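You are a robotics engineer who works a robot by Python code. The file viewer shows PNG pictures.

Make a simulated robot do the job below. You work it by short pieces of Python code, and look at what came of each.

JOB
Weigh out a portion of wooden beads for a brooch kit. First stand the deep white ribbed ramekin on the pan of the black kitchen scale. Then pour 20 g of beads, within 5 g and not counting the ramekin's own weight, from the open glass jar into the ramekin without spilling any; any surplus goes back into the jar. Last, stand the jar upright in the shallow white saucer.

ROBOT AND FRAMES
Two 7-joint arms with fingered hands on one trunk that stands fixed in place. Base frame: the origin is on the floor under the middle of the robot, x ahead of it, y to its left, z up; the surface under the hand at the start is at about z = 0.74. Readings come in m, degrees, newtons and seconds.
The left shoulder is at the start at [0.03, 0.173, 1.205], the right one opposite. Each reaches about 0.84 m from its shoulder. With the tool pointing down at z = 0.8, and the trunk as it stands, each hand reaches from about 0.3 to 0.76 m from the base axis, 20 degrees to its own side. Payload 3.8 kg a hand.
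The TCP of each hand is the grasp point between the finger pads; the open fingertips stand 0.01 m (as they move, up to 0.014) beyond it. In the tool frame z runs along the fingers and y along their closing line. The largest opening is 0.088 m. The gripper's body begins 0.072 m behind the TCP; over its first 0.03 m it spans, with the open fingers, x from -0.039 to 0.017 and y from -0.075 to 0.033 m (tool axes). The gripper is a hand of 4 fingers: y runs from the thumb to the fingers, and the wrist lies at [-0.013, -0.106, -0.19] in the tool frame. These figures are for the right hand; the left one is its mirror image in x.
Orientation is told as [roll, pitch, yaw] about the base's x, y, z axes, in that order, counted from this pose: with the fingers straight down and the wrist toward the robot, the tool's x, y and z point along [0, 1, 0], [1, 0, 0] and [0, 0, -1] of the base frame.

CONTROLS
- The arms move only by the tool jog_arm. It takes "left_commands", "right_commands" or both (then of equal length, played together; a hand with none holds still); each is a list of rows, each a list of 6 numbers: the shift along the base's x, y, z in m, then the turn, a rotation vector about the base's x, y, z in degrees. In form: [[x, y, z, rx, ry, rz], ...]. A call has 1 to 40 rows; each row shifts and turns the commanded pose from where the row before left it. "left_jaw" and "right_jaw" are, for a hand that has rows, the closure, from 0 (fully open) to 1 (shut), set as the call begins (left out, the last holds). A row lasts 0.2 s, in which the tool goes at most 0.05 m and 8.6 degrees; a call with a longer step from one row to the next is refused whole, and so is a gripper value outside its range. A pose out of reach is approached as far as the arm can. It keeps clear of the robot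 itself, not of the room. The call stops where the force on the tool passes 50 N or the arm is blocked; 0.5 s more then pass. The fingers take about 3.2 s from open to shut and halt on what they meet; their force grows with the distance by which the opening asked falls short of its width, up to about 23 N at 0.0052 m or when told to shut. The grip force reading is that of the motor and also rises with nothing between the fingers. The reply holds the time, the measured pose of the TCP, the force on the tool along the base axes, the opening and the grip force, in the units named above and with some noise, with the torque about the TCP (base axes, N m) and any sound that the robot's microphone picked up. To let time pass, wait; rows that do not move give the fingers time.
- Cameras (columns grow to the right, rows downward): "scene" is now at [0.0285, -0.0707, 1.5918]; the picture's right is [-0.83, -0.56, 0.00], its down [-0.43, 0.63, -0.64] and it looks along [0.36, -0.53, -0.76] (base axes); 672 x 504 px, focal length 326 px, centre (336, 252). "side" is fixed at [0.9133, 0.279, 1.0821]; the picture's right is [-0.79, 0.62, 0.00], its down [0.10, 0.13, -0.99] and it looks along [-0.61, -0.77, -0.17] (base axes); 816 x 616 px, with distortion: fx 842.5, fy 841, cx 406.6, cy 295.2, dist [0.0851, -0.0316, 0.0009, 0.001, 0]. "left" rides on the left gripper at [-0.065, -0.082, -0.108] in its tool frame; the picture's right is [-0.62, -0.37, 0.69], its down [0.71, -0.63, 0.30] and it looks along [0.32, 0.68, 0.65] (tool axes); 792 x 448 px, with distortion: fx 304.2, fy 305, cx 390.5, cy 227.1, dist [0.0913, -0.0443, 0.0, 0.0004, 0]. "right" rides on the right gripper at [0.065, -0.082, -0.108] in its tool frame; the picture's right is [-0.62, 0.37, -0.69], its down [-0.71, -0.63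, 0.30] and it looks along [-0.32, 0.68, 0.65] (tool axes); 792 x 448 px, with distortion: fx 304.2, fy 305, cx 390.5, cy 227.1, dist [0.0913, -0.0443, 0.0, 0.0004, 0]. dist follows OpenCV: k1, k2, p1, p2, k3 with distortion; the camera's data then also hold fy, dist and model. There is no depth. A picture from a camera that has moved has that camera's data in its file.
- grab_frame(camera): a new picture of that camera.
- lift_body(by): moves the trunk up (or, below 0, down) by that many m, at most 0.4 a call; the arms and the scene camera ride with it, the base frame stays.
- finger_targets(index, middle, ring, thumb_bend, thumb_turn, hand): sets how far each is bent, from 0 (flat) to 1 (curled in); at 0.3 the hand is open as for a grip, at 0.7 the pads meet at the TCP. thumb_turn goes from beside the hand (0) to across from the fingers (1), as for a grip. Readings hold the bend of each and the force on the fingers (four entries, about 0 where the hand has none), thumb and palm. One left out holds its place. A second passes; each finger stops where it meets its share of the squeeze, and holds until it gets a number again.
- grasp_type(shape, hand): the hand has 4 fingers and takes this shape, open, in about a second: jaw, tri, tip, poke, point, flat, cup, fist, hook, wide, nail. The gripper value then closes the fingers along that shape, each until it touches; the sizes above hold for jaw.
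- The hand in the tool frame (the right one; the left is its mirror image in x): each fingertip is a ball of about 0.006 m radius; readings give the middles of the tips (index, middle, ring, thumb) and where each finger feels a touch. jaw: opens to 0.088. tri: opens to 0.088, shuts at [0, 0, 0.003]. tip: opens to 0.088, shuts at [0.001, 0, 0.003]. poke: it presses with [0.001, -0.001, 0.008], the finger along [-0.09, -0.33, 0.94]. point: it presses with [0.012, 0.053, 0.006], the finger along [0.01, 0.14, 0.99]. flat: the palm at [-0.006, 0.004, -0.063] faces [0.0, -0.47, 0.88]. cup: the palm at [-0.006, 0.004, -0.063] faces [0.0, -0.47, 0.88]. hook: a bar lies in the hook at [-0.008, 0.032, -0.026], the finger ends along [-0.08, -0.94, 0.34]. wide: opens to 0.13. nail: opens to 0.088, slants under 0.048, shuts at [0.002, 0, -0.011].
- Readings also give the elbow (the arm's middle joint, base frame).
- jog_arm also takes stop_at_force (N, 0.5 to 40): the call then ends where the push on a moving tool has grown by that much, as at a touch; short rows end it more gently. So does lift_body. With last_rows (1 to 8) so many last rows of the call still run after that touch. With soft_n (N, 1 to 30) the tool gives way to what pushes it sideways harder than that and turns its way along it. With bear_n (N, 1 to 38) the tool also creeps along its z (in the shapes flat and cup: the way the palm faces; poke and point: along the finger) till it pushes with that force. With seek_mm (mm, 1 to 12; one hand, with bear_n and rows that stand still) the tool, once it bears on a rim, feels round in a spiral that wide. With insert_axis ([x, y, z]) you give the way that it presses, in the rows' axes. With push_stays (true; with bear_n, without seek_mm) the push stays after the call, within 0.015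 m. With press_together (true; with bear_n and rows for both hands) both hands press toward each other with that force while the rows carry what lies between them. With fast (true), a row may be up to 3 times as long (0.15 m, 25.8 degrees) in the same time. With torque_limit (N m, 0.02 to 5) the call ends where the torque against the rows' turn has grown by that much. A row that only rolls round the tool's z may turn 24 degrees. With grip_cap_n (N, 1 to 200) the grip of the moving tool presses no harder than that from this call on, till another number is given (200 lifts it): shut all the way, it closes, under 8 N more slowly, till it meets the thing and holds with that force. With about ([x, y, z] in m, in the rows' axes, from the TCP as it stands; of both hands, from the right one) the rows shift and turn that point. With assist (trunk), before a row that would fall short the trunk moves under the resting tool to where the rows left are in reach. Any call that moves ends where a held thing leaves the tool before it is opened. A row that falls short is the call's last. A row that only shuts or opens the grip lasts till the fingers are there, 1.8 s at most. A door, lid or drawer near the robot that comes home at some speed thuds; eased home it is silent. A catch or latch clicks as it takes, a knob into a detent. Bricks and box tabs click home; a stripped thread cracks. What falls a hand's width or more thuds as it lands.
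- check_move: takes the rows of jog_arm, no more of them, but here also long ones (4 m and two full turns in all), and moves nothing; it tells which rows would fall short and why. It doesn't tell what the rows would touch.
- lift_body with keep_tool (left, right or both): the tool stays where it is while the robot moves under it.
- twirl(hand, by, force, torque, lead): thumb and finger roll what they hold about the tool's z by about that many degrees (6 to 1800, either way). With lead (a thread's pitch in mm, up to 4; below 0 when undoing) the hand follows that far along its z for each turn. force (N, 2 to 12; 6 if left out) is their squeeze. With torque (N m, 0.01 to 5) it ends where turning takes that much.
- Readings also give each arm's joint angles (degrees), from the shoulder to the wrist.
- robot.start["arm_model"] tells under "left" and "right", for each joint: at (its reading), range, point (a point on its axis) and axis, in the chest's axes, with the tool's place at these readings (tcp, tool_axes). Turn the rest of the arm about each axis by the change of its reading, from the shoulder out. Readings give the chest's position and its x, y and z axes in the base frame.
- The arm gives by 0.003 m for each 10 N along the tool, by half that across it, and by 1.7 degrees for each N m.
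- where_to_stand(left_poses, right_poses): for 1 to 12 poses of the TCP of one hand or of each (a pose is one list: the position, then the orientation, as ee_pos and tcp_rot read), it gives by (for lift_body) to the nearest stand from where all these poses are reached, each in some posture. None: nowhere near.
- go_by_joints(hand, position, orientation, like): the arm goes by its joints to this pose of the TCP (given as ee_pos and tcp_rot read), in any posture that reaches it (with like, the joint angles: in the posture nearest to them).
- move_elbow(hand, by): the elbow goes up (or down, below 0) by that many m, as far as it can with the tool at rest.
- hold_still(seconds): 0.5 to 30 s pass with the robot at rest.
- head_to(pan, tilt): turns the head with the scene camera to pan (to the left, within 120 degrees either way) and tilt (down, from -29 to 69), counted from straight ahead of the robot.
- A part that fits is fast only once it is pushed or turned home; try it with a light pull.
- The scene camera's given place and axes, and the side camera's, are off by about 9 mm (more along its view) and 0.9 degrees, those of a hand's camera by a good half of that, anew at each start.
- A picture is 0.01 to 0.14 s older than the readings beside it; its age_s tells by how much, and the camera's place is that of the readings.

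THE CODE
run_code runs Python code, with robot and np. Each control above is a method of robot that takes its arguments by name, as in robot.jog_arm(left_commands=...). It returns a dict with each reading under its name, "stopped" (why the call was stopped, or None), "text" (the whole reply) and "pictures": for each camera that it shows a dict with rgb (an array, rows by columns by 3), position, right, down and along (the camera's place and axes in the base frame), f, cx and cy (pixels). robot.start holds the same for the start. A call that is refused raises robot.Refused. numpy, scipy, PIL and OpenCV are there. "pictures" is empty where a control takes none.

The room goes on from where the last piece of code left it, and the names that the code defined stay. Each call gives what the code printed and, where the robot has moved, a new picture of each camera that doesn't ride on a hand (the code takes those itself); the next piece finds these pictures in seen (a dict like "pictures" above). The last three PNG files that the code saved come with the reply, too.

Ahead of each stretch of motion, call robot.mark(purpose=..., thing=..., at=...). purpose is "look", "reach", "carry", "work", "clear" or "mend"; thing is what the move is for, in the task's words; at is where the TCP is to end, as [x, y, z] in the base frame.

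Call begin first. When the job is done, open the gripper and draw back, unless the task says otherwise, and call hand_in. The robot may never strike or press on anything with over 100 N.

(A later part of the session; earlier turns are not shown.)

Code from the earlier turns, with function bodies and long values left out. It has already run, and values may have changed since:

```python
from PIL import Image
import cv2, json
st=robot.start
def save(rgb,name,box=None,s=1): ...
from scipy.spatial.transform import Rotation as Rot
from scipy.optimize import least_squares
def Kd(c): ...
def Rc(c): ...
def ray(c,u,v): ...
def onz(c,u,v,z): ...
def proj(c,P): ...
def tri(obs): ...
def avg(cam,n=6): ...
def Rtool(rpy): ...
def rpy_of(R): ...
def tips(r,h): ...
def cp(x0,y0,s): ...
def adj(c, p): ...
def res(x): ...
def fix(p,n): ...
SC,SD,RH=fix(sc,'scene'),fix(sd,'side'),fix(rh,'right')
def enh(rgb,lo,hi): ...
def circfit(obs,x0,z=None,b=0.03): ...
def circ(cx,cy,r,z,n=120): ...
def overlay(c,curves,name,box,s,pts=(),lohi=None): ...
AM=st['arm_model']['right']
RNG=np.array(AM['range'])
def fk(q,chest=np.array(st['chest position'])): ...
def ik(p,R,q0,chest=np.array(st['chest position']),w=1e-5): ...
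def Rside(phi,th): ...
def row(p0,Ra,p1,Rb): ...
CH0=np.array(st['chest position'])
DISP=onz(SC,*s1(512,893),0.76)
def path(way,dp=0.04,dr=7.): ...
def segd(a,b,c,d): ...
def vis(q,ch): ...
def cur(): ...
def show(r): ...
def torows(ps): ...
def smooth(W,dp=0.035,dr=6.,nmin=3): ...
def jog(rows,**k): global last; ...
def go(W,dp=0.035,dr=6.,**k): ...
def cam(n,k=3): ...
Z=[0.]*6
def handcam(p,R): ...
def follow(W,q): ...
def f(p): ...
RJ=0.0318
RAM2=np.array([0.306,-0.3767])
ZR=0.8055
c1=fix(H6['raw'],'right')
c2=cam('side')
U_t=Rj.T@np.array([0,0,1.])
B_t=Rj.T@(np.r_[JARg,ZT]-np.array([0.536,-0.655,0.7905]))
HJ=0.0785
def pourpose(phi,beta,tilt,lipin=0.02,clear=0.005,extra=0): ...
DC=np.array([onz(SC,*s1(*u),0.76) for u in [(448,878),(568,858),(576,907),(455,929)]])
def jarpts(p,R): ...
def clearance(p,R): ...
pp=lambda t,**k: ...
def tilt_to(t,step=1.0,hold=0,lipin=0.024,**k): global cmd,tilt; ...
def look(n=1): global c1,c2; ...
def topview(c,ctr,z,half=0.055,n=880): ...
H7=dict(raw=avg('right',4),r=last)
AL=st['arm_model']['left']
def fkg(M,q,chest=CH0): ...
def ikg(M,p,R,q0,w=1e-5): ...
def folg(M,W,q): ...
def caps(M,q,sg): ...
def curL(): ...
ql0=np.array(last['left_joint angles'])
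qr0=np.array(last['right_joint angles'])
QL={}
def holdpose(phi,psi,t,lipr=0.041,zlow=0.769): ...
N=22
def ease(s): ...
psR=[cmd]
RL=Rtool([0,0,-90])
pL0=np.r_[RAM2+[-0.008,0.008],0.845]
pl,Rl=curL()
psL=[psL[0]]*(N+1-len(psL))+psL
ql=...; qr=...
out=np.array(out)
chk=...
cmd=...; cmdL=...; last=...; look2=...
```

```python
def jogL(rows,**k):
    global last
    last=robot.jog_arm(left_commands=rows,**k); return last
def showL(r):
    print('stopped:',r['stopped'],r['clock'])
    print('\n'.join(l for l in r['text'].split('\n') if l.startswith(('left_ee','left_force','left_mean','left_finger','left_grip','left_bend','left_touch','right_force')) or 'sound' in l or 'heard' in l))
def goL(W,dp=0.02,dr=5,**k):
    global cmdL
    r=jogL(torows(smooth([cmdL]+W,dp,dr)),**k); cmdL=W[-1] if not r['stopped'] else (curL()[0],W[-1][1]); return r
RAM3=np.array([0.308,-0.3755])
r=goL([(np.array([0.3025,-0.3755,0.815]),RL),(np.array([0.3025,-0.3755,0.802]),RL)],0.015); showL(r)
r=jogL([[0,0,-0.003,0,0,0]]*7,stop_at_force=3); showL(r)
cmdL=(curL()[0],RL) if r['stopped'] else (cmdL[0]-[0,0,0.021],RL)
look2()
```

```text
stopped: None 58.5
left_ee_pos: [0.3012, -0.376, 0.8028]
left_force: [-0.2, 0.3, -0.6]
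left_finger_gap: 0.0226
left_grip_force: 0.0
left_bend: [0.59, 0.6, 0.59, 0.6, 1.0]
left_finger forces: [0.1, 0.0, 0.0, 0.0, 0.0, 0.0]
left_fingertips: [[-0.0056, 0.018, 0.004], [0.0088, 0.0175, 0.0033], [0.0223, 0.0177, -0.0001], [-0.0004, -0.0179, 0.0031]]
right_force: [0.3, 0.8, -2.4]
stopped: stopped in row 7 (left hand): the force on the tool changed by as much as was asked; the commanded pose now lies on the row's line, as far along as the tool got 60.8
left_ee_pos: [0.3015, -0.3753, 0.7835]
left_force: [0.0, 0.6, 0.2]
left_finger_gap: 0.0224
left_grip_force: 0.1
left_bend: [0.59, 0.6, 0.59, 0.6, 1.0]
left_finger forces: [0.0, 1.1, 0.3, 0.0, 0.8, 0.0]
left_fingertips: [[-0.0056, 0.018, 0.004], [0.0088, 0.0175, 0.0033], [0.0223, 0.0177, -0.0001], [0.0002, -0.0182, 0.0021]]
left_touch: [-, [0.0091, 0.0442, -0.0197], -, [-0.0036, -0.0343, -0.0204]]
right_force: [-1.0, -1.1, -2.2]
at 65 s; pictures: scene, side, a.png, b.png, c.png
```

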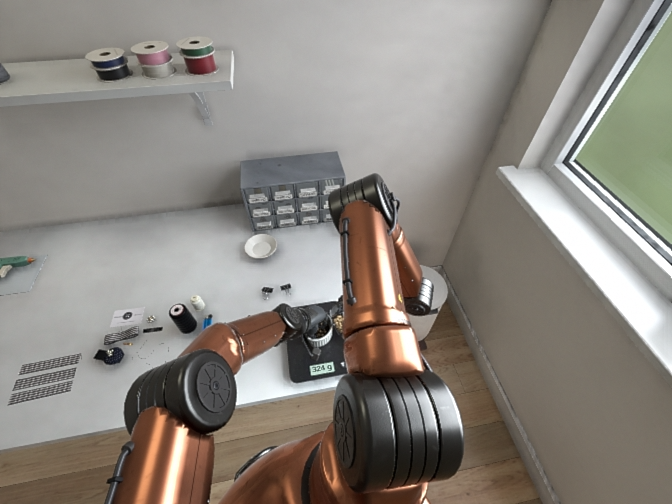

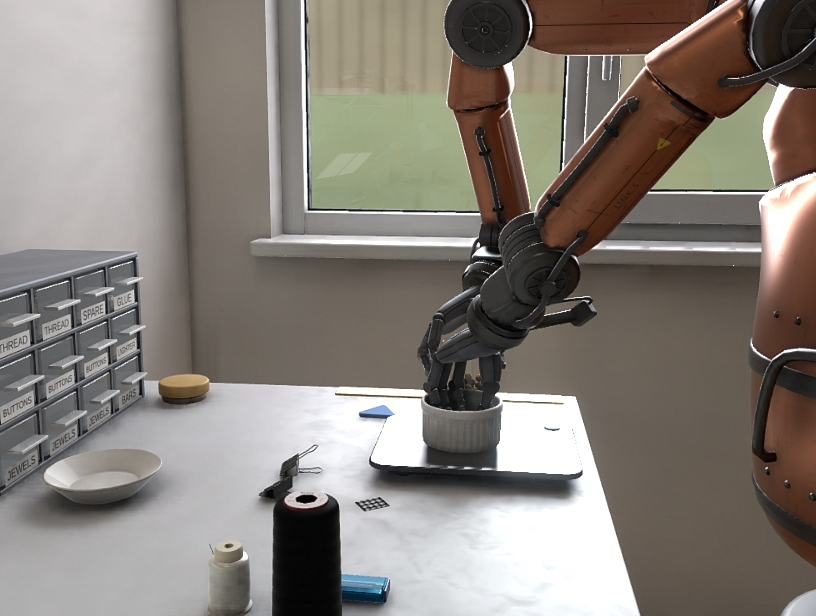

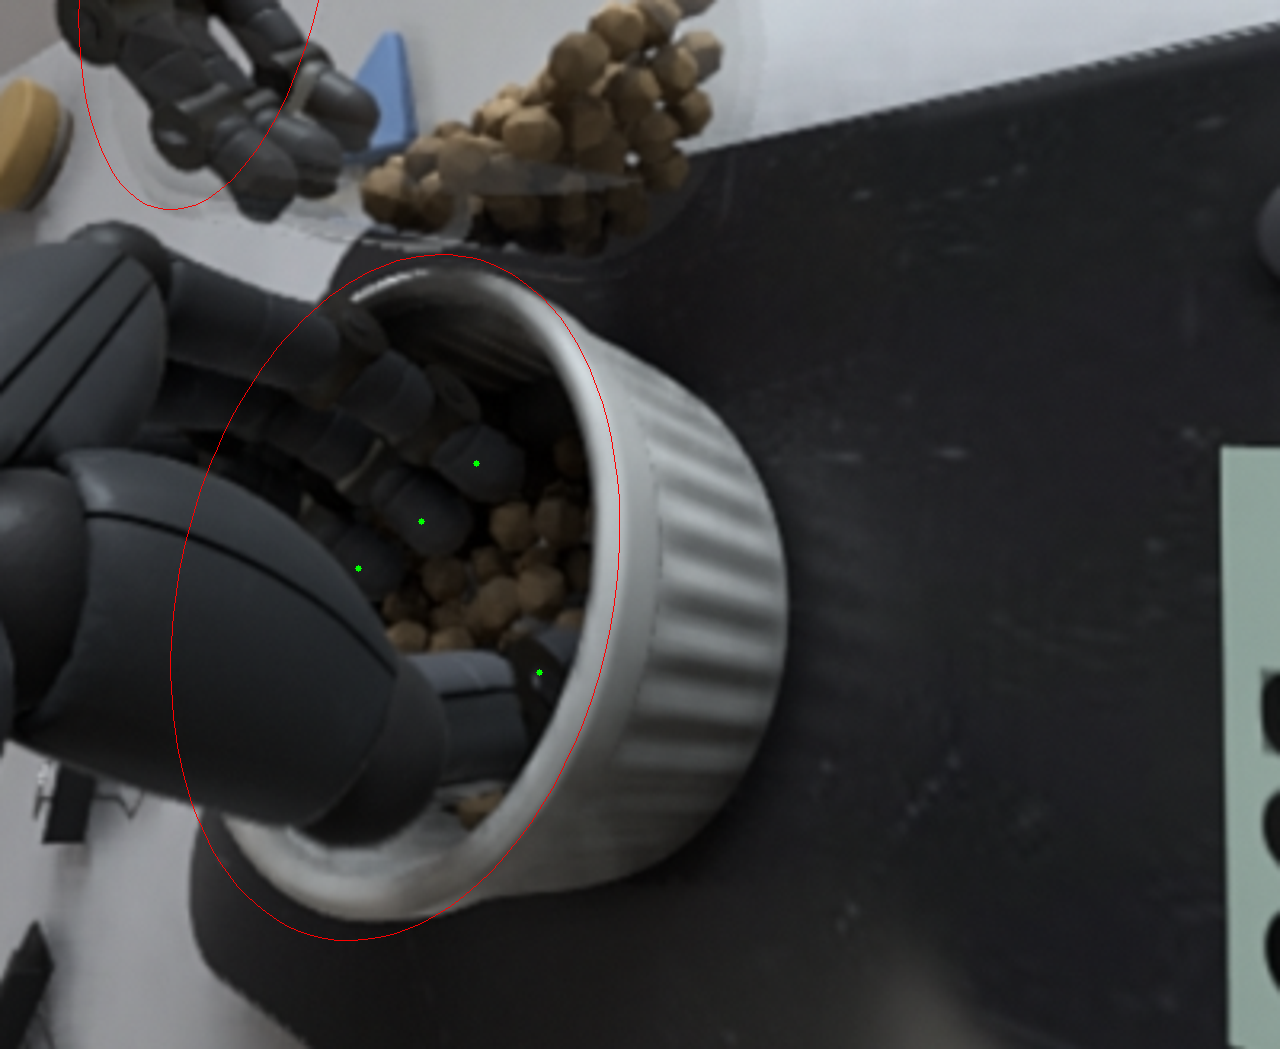

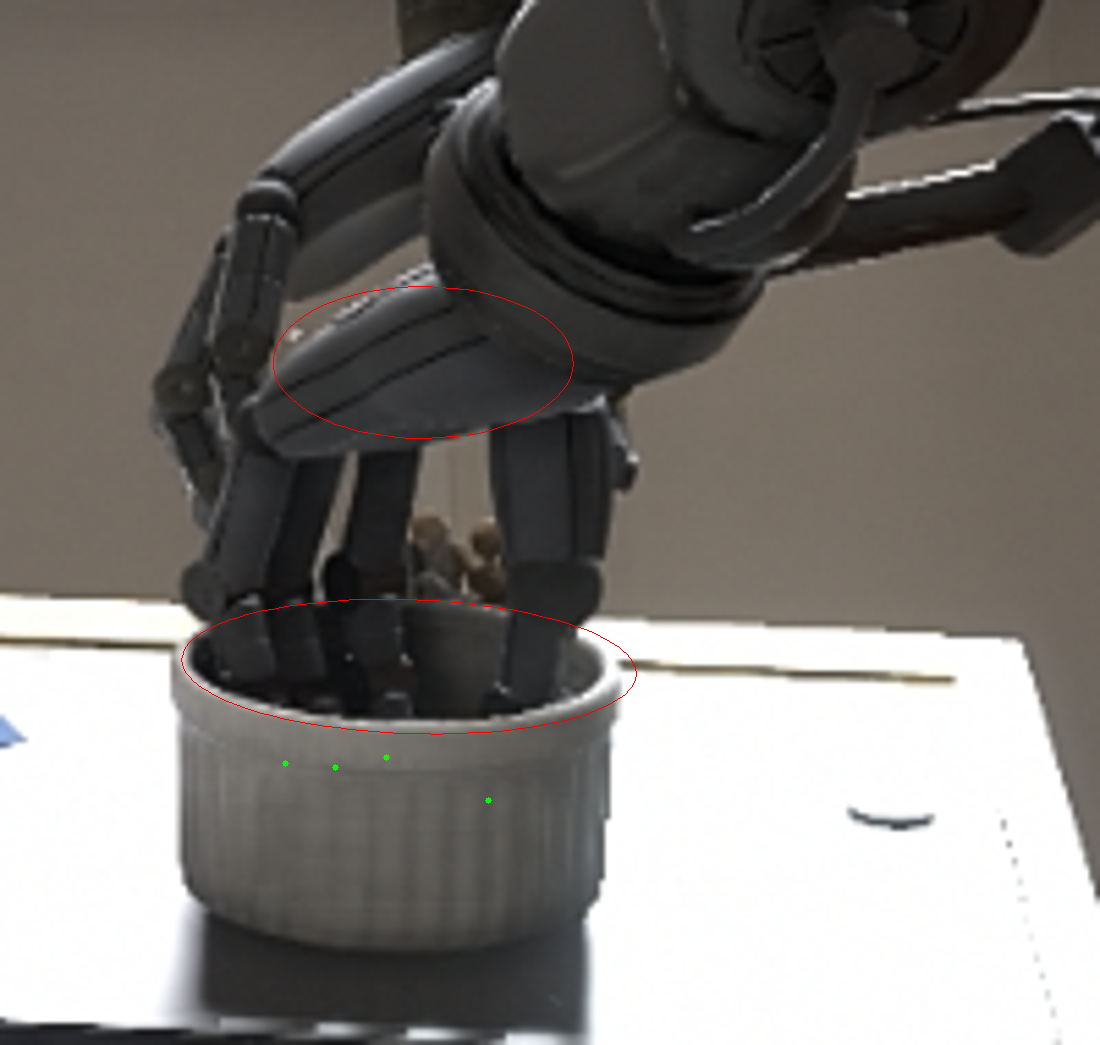

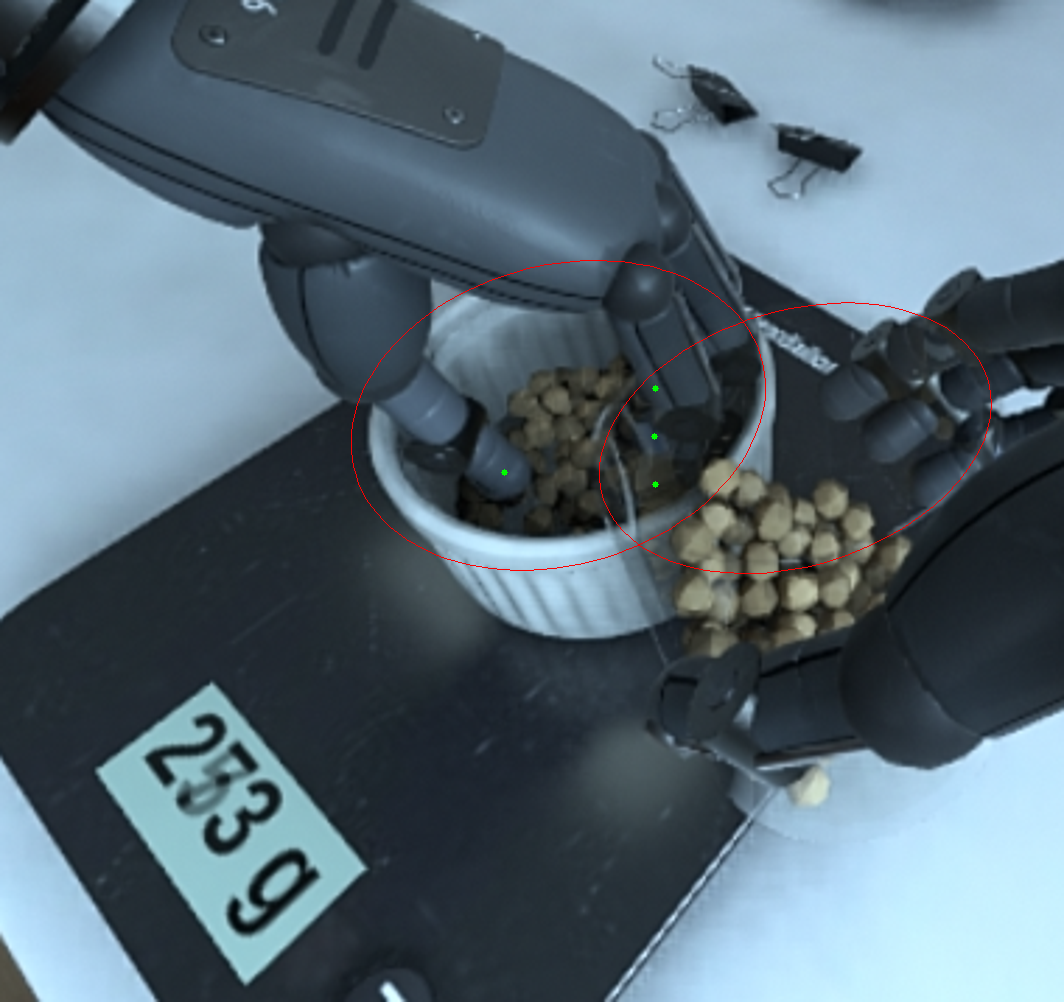

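```python
r=jogL([Z,[0,0,-0.001,0,0,0],[0,0,-0.001,0,0,0],[0,0,-0.001,0,0,0],Z,Z],left_jaw=1.0,grip_cap_n=3); showL(r); print(r['right_grip_force'],r['right_finger forces'])
cmdL=(cmdL[0]-[0,0,0.003],RL)
look2(1)
```

```text
stopped: None 70.4
left_ee_pos: [0.3026, -0.3752, 0.78]
left_force: [0.8, 1.0, 1.6]
left_mean force: [0.13, -0.06, 0.9]
left_finger_gap: 0.0
left_grip_force: 2.6
left_bend: [0.71, 0.71, 0.72, 0.7, 1.0]
left_finger forces: [0.0, 0.0, 0.1, 0.0, 0.1, 0.0]
left_fingertips: [[-0.0051, -0.0021, 0.0021], [0.0101, -0.0012, 0.004], [0.0233, -0.0022, -0.0002], [0.0024, -0.0045, 0.0043]]
right_force: [-0.8, 0.0, -1.8]
15.6 [8.5, 5.4, 2.0, 0.1, 15.1, 0.0]
at 73 s; pictures: scene, side, a.png, b.png, c.png
```

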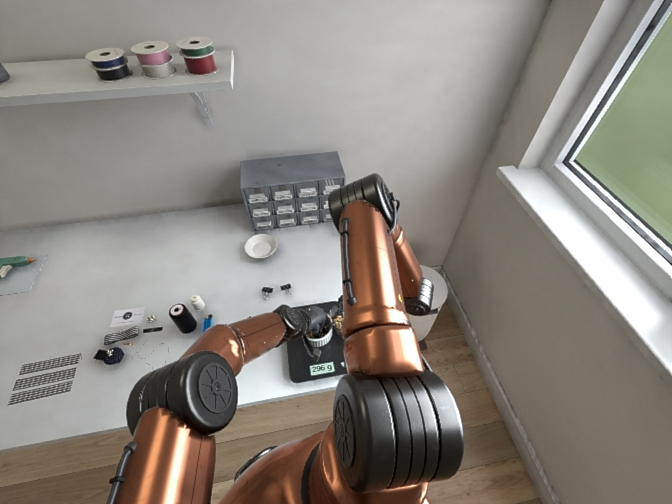

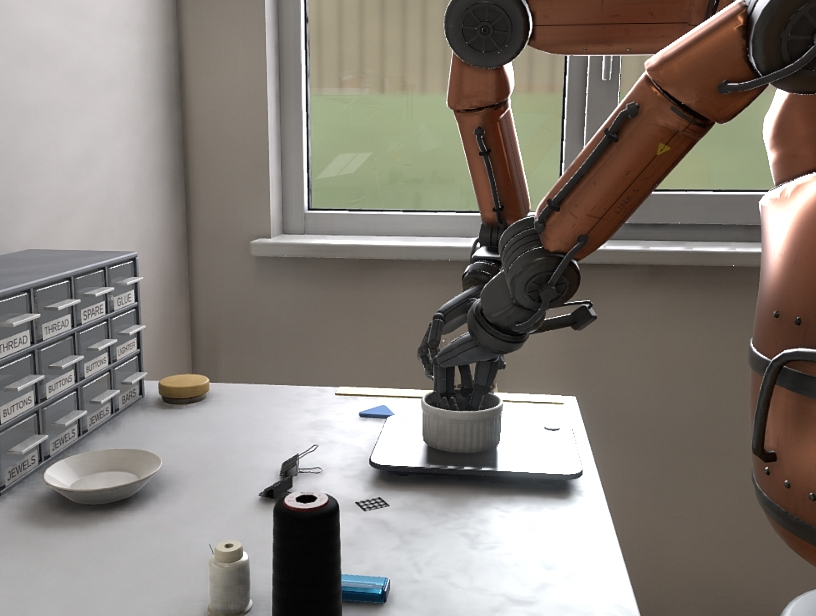

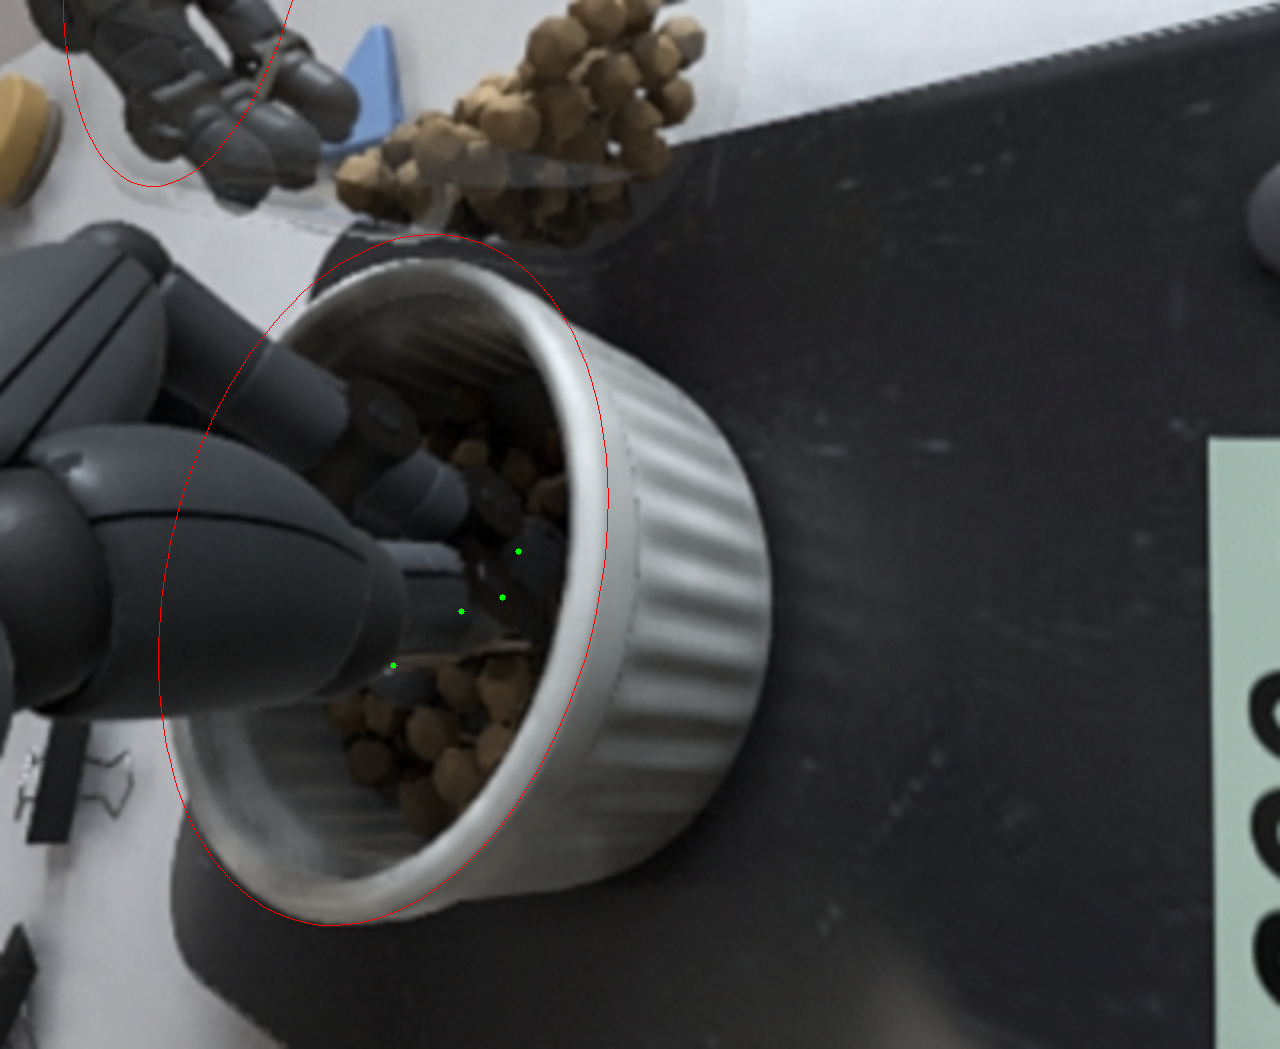

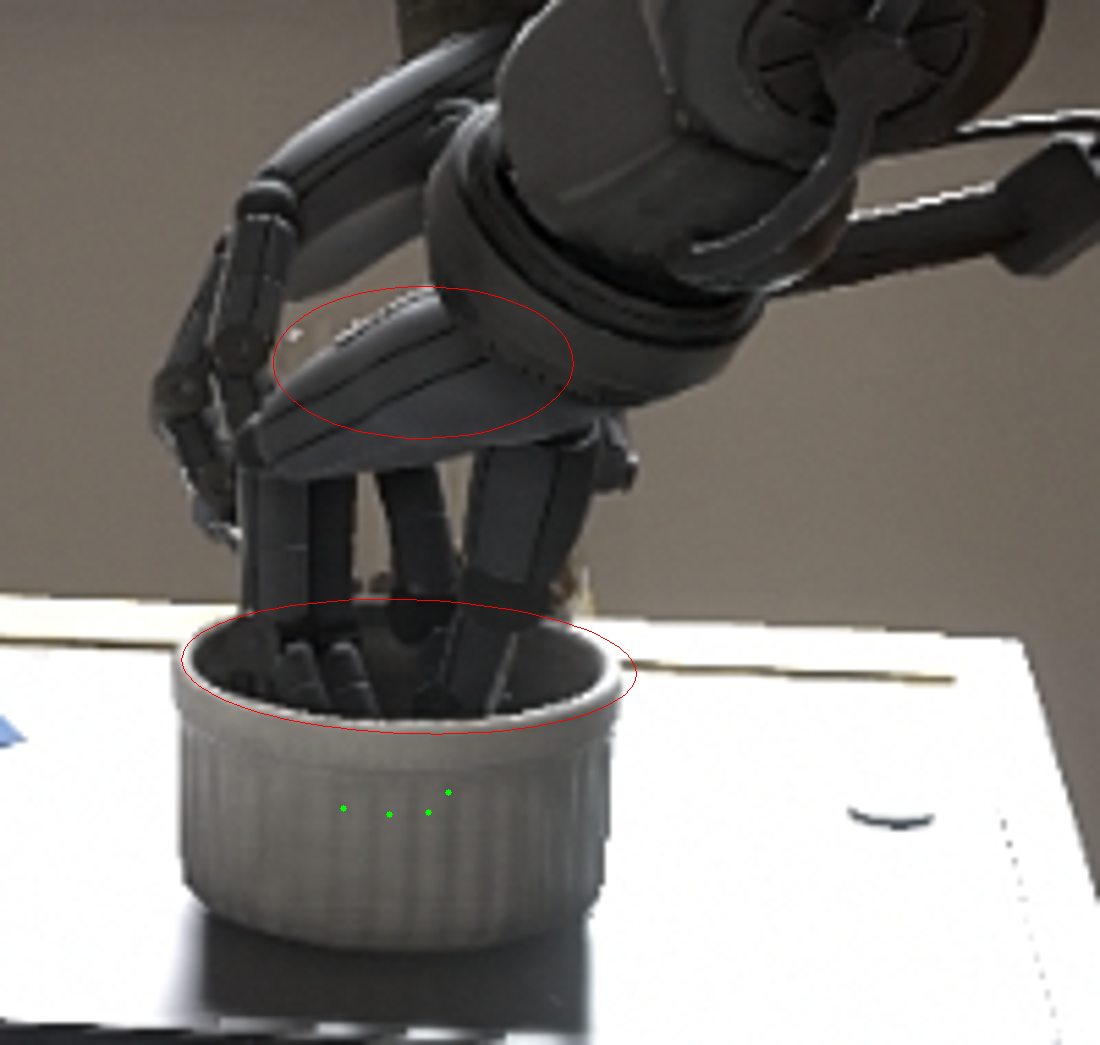

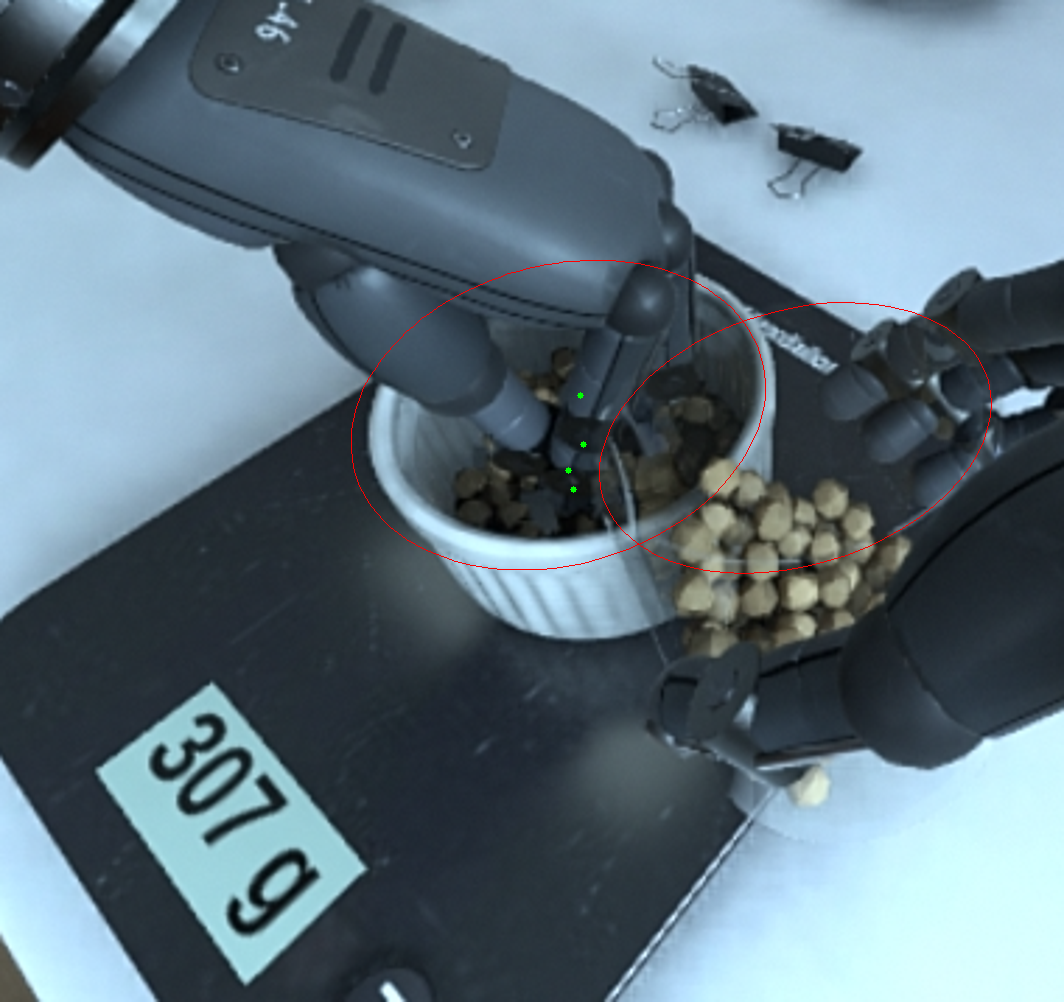

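```python
r=goL([(np.array([0.3025,-0.3755,0.815]),RL)],0.010); showL(r)
look2(1)
```

```text
stopped: None 78.0
left_ee_pos: [0.3014, -0.3742, 0.8143]
left_force: [0.3, 0.0, -0.8]
left_finger_gap: 0.0
left_grip_force: 2.4
left_bend: [0.71, 0.71, 0.71, 0.7, 1.0]
left_finger forces: [0.1, 0.0, 0.1, 0.1, 0.0, 0.0]
left_fingertips: [[-0.0052, -0.0008, 0.0016], [0.0101, 0.0025, 0.004], [0.0232, 0.0018, 0.0003], [0.0032, -0.0041, 0.002]]
right_force: [0.2, -1.1, -2.4]
at 80 s; pictures: scene, side, a.png, b.png, c.png
```

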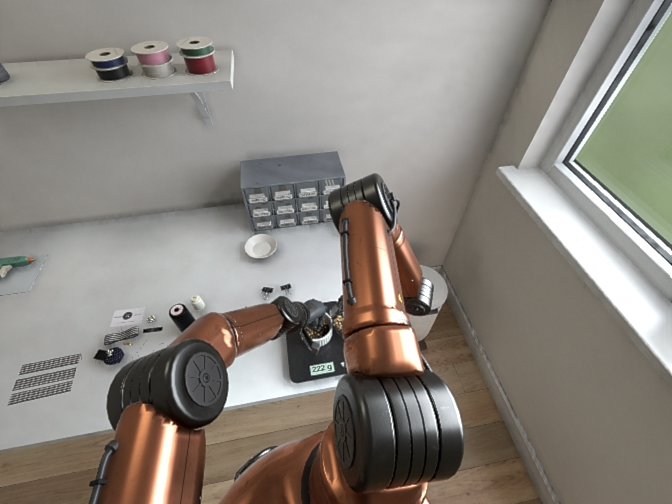

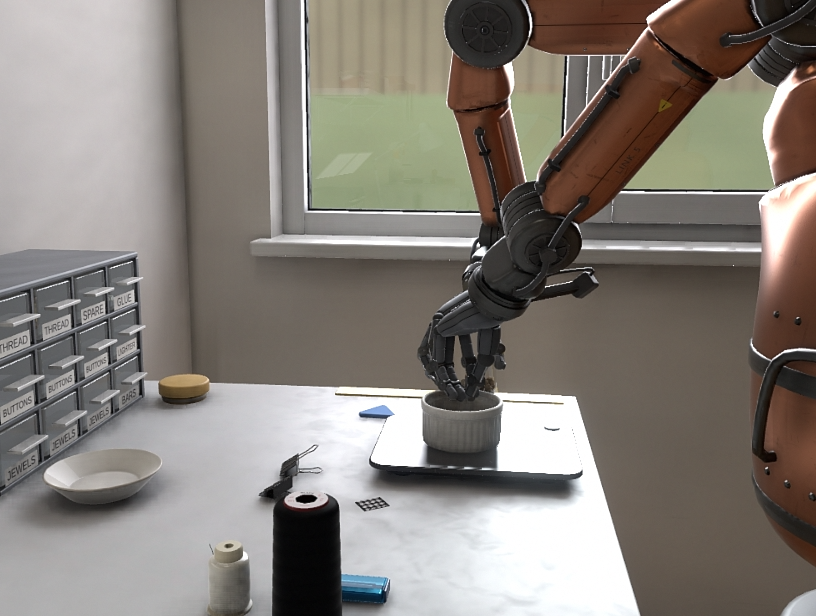

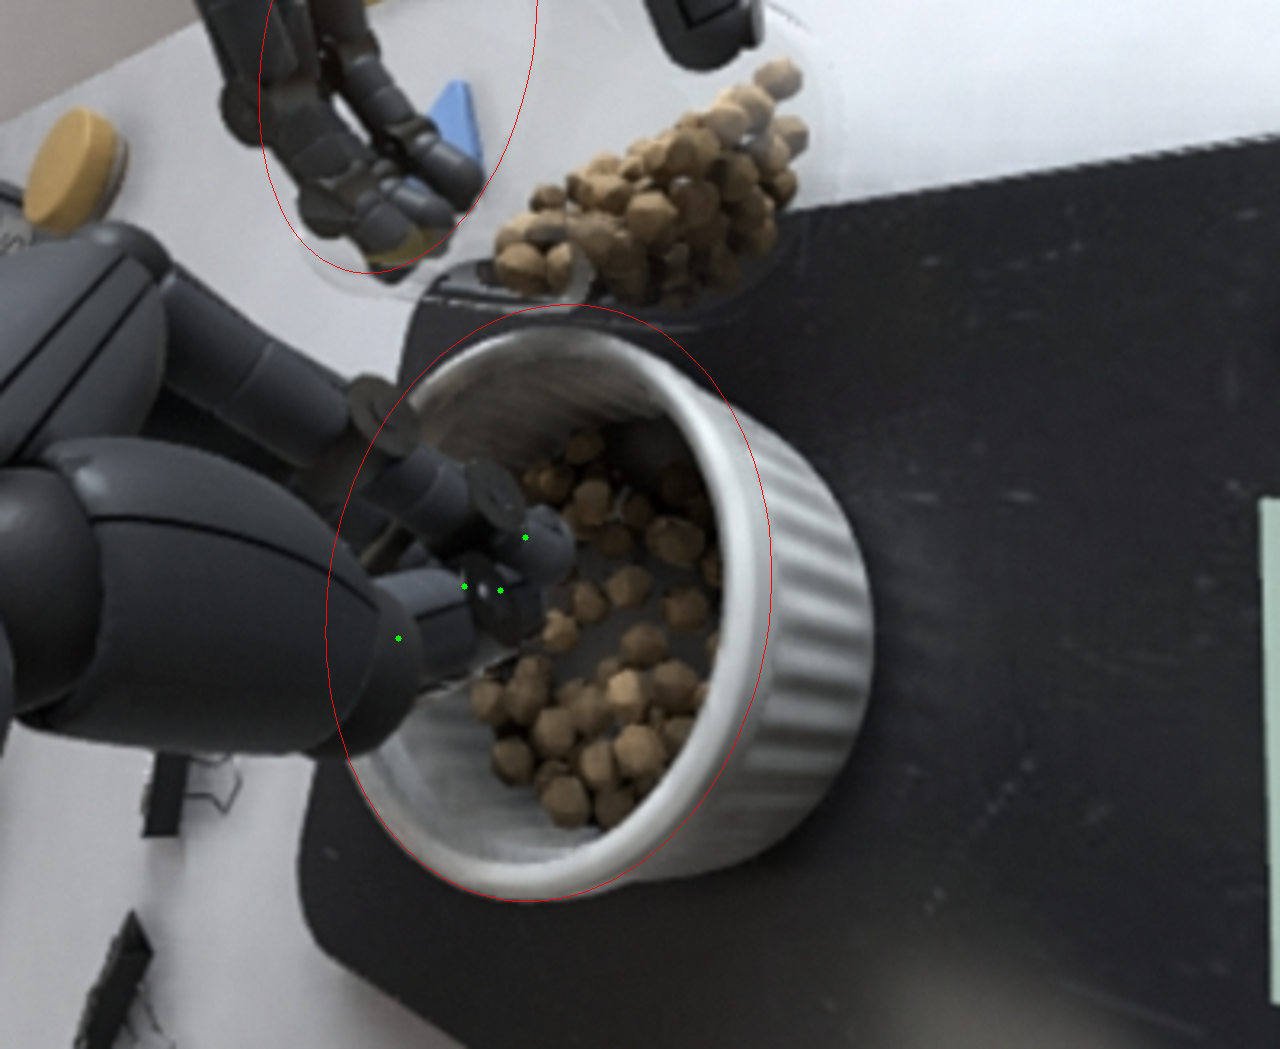

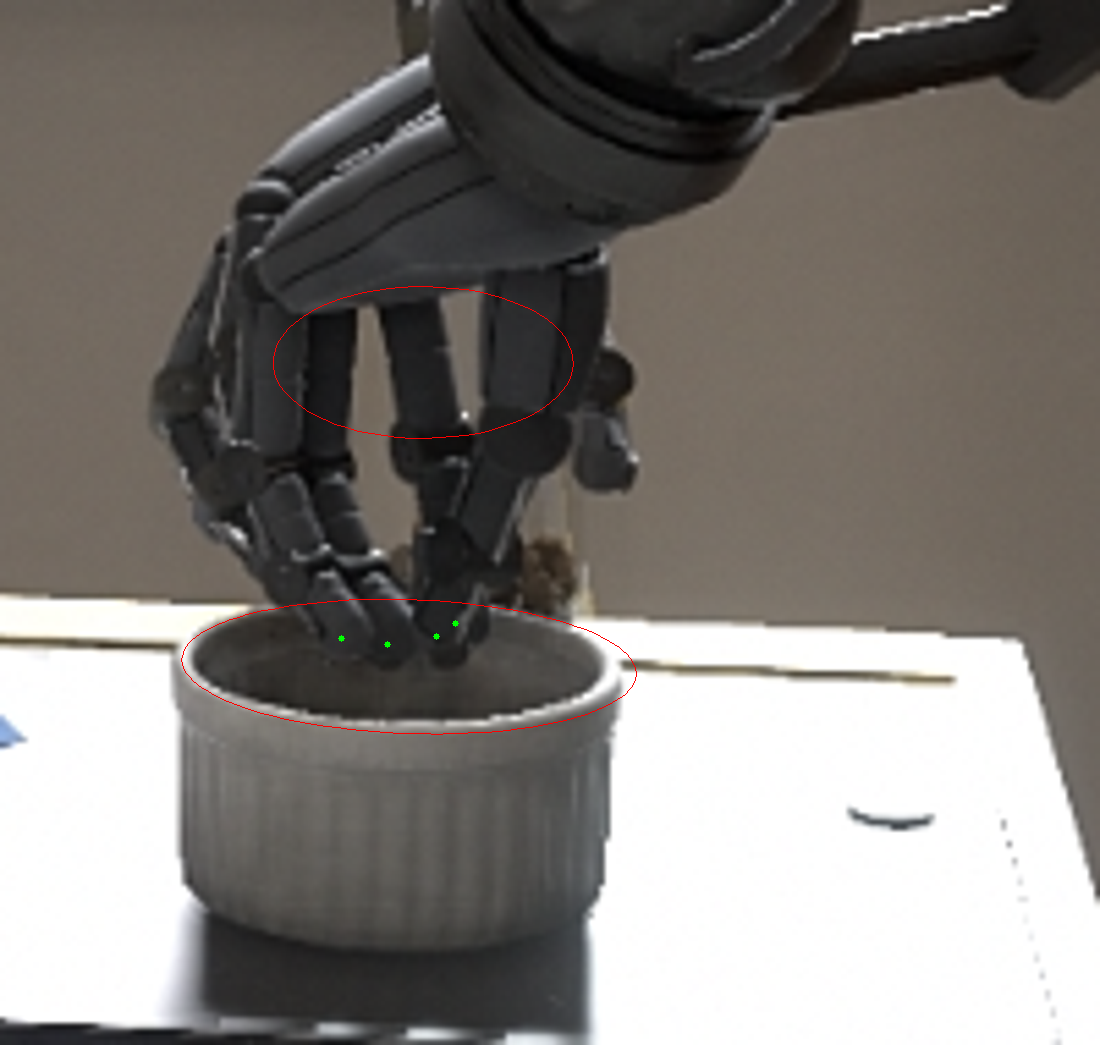

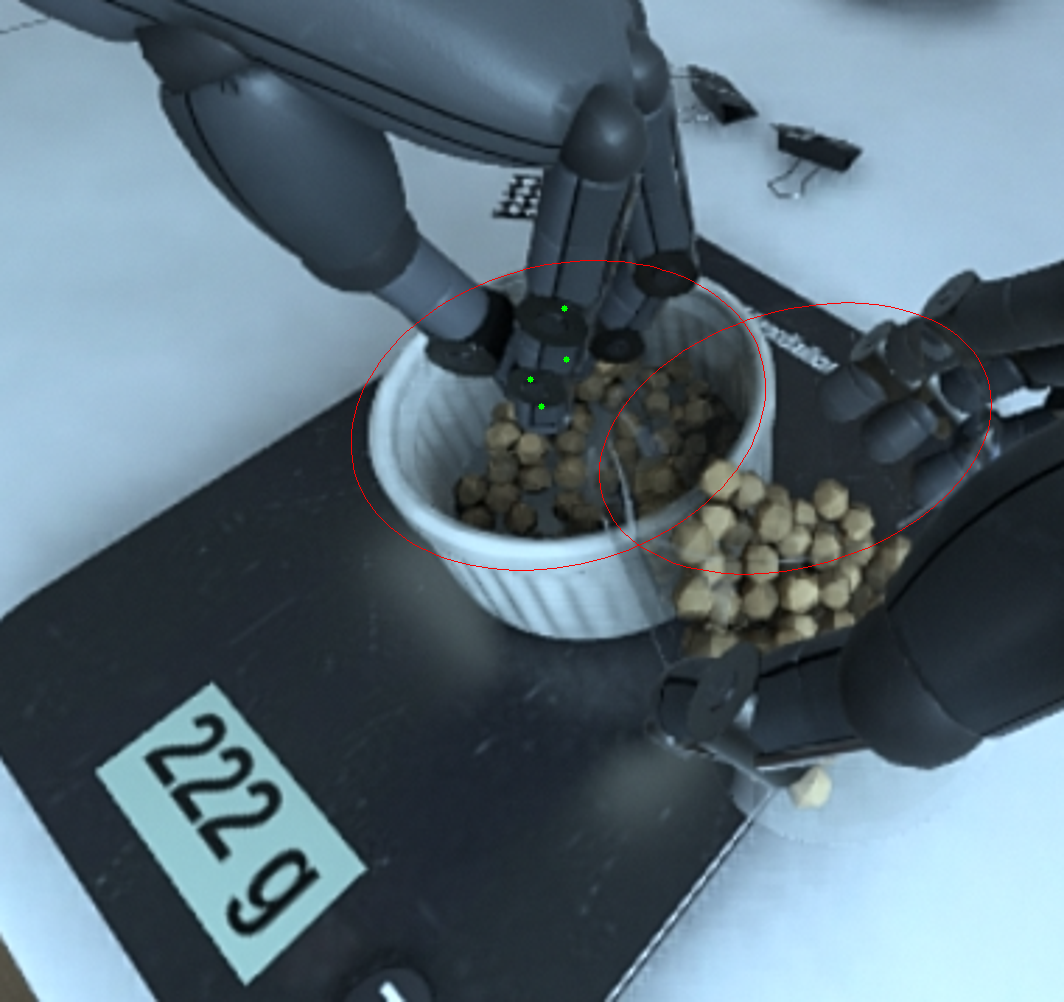

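```python
def ft(**k):
    global last
    last=robot.finger_targets(hand='left',**k); return last
RAM3=np.array([0.307,-0.3795])
r=goL([(np.array([0.298,-0.365,0.821]),RL)],0.010,left_jaw=0.65)
r=ft(index=0.55,middle=0.56,ring=0.56,thumb_bend=0.15,thumb_turn=1.0); showL(r)
def look2(n=1):
    global c1,c2,c4
    c4,c1,c2=cam('left',n),cam('right',n),cam('side',n)
    overlay(c4,[],'a.png',(270,150,570,430),3.5);overlay(c2,[],'b.png',(400,290,560,460),5.5);overlay(c1,[],'c.png',(90,60,470,448),2.5)
look2()
```

```text
stopped: None 82.5
left_ee_pos: [0.2982, -0.3653, 0.819]
left_force: [-0.3, -0.3, -0.7]
left_mean force: [0.01, 0.08, 0.08]
left_finger_gap: 0.0505
left_grip_force: 0.1
left_bend: [0.55, 0.56, 0.56, 0.37, 0.97]
left_finger forces: [0.1, 0.1, 0.0, 0.0, 0.0, 0.1]
left_fingertips: [[-0.0048, 0.0211, 0.0041], [0.0099, 0.0222, 0.0037], [0.0224, 0.0212, -0.0006], [-0.0022, -0.0432, 0.003]]
right_force: [0.7, 0.2, -2.9]
at 82 s; pictures: scene, side, a.png, b.png, c.png
```

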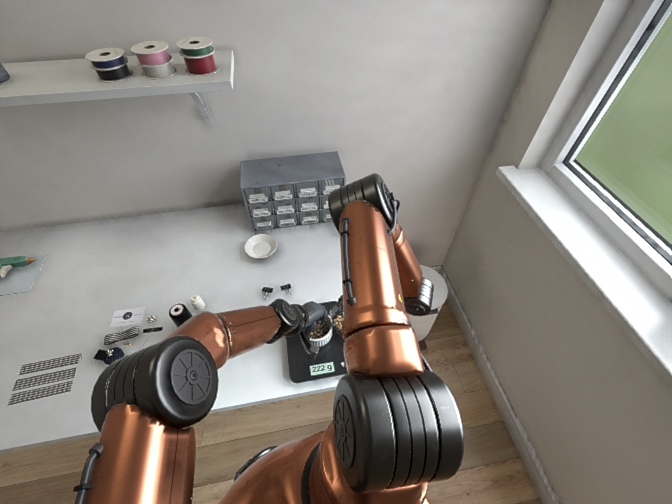

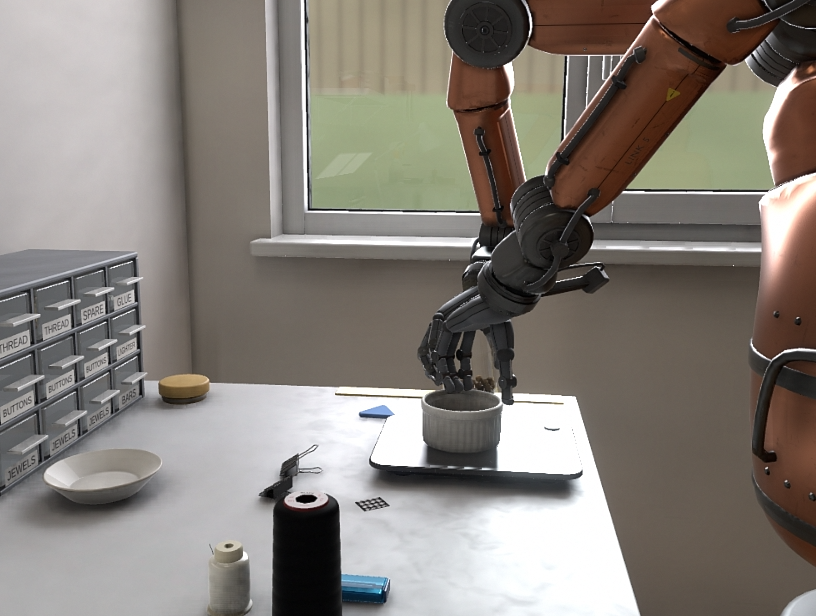

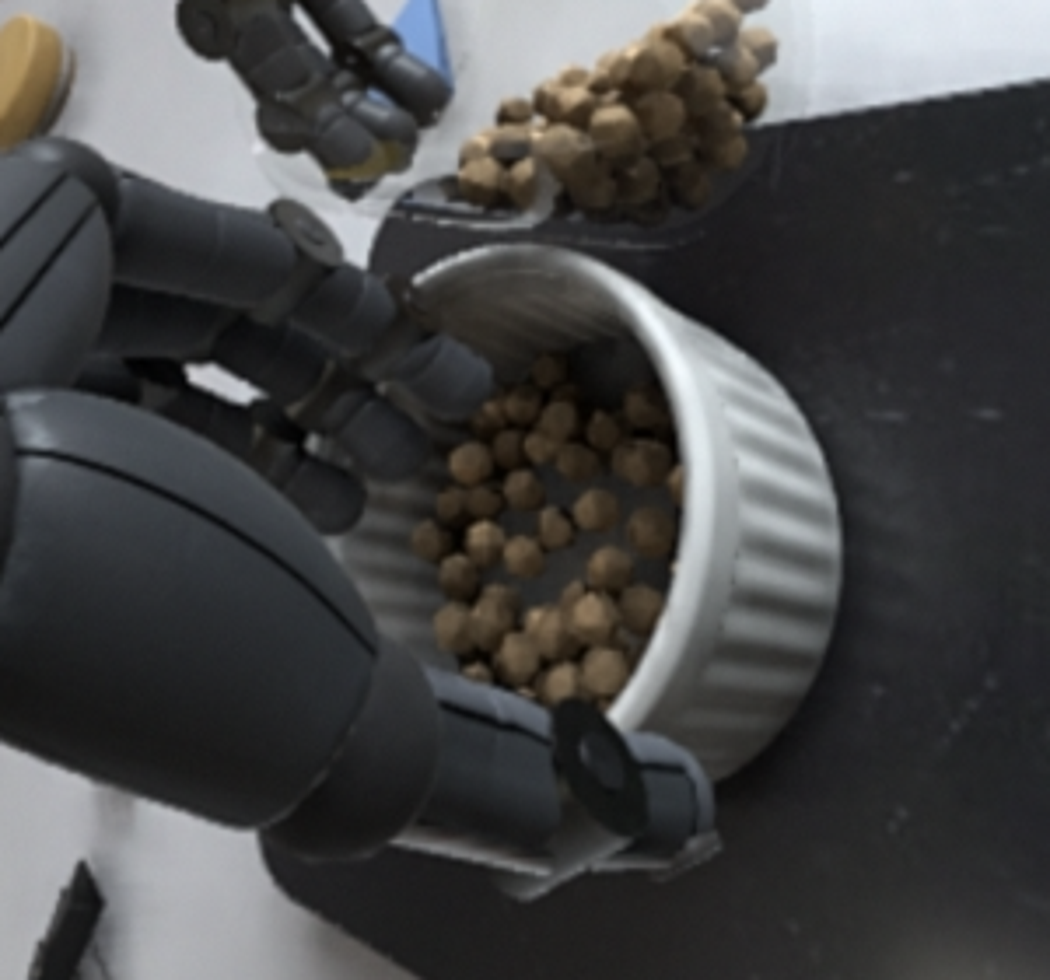

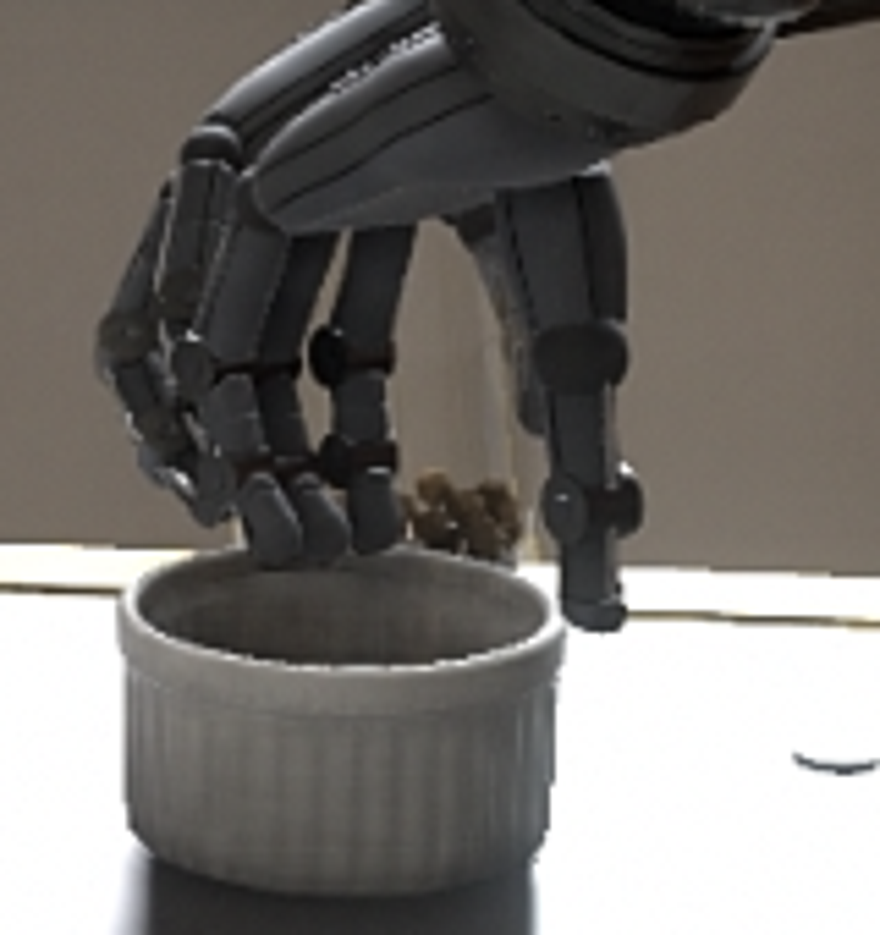

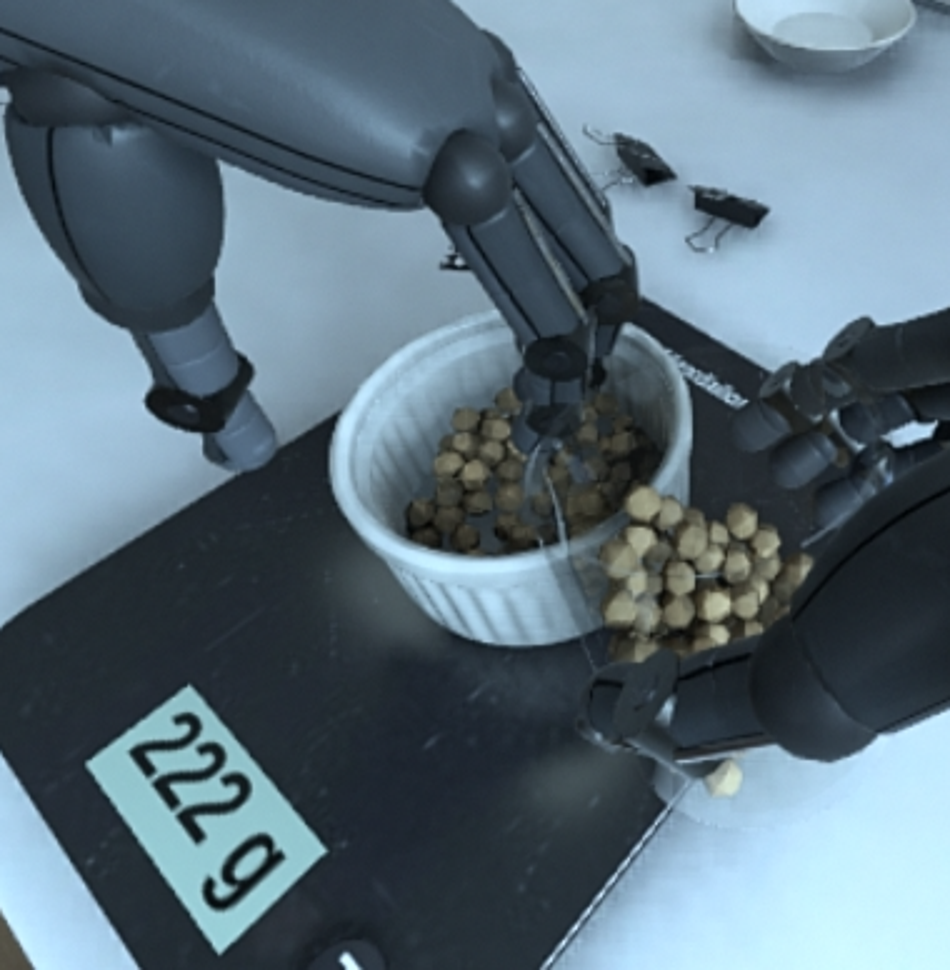

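```python
r=jogL([[0,0,-0.005,0,0,0]]*6+[[0,0,-0.003,0,0,0]]*2+[[0,0,-0.0015,0,0,0]]*8,stop_at_force=3); showL(r)
cmdL=(curL()[0],RL) if r['stopped'] else (cmdL[0]-[0,0,0.048],RL)
look2()
```

```text
stopped: stopped in row 16 (left hand): the force on the tool changed by as much as was asked; the commanded pose now lies on the row's line, as far along as the tool got 86.3
left_ee_pos: [0.2963, -0.364, 0.7778]
left_force: [0.1, 0.6, 1.3]
left_finger_gap: 0.067
left_grip_force: 0.1
left_bend: [0.55, 0.56, 0.56, 0.11, 0.98]
left_finger forces: [0.1, 0.0, 0.0, 0.0, 0.0, 0.1]
left_fingertips: [[-0.0053, 0.0235, 0.0029], [0.0099, 0.0222, 0.0037], [0.0224, 0.0212, -0.0006], [-0.0011, -0.0588, -0.0025]]
right_force: [0.1, 0.2, -3.4]
at 88 s; pictures: scene, side, a.png, b.png, c.png
```

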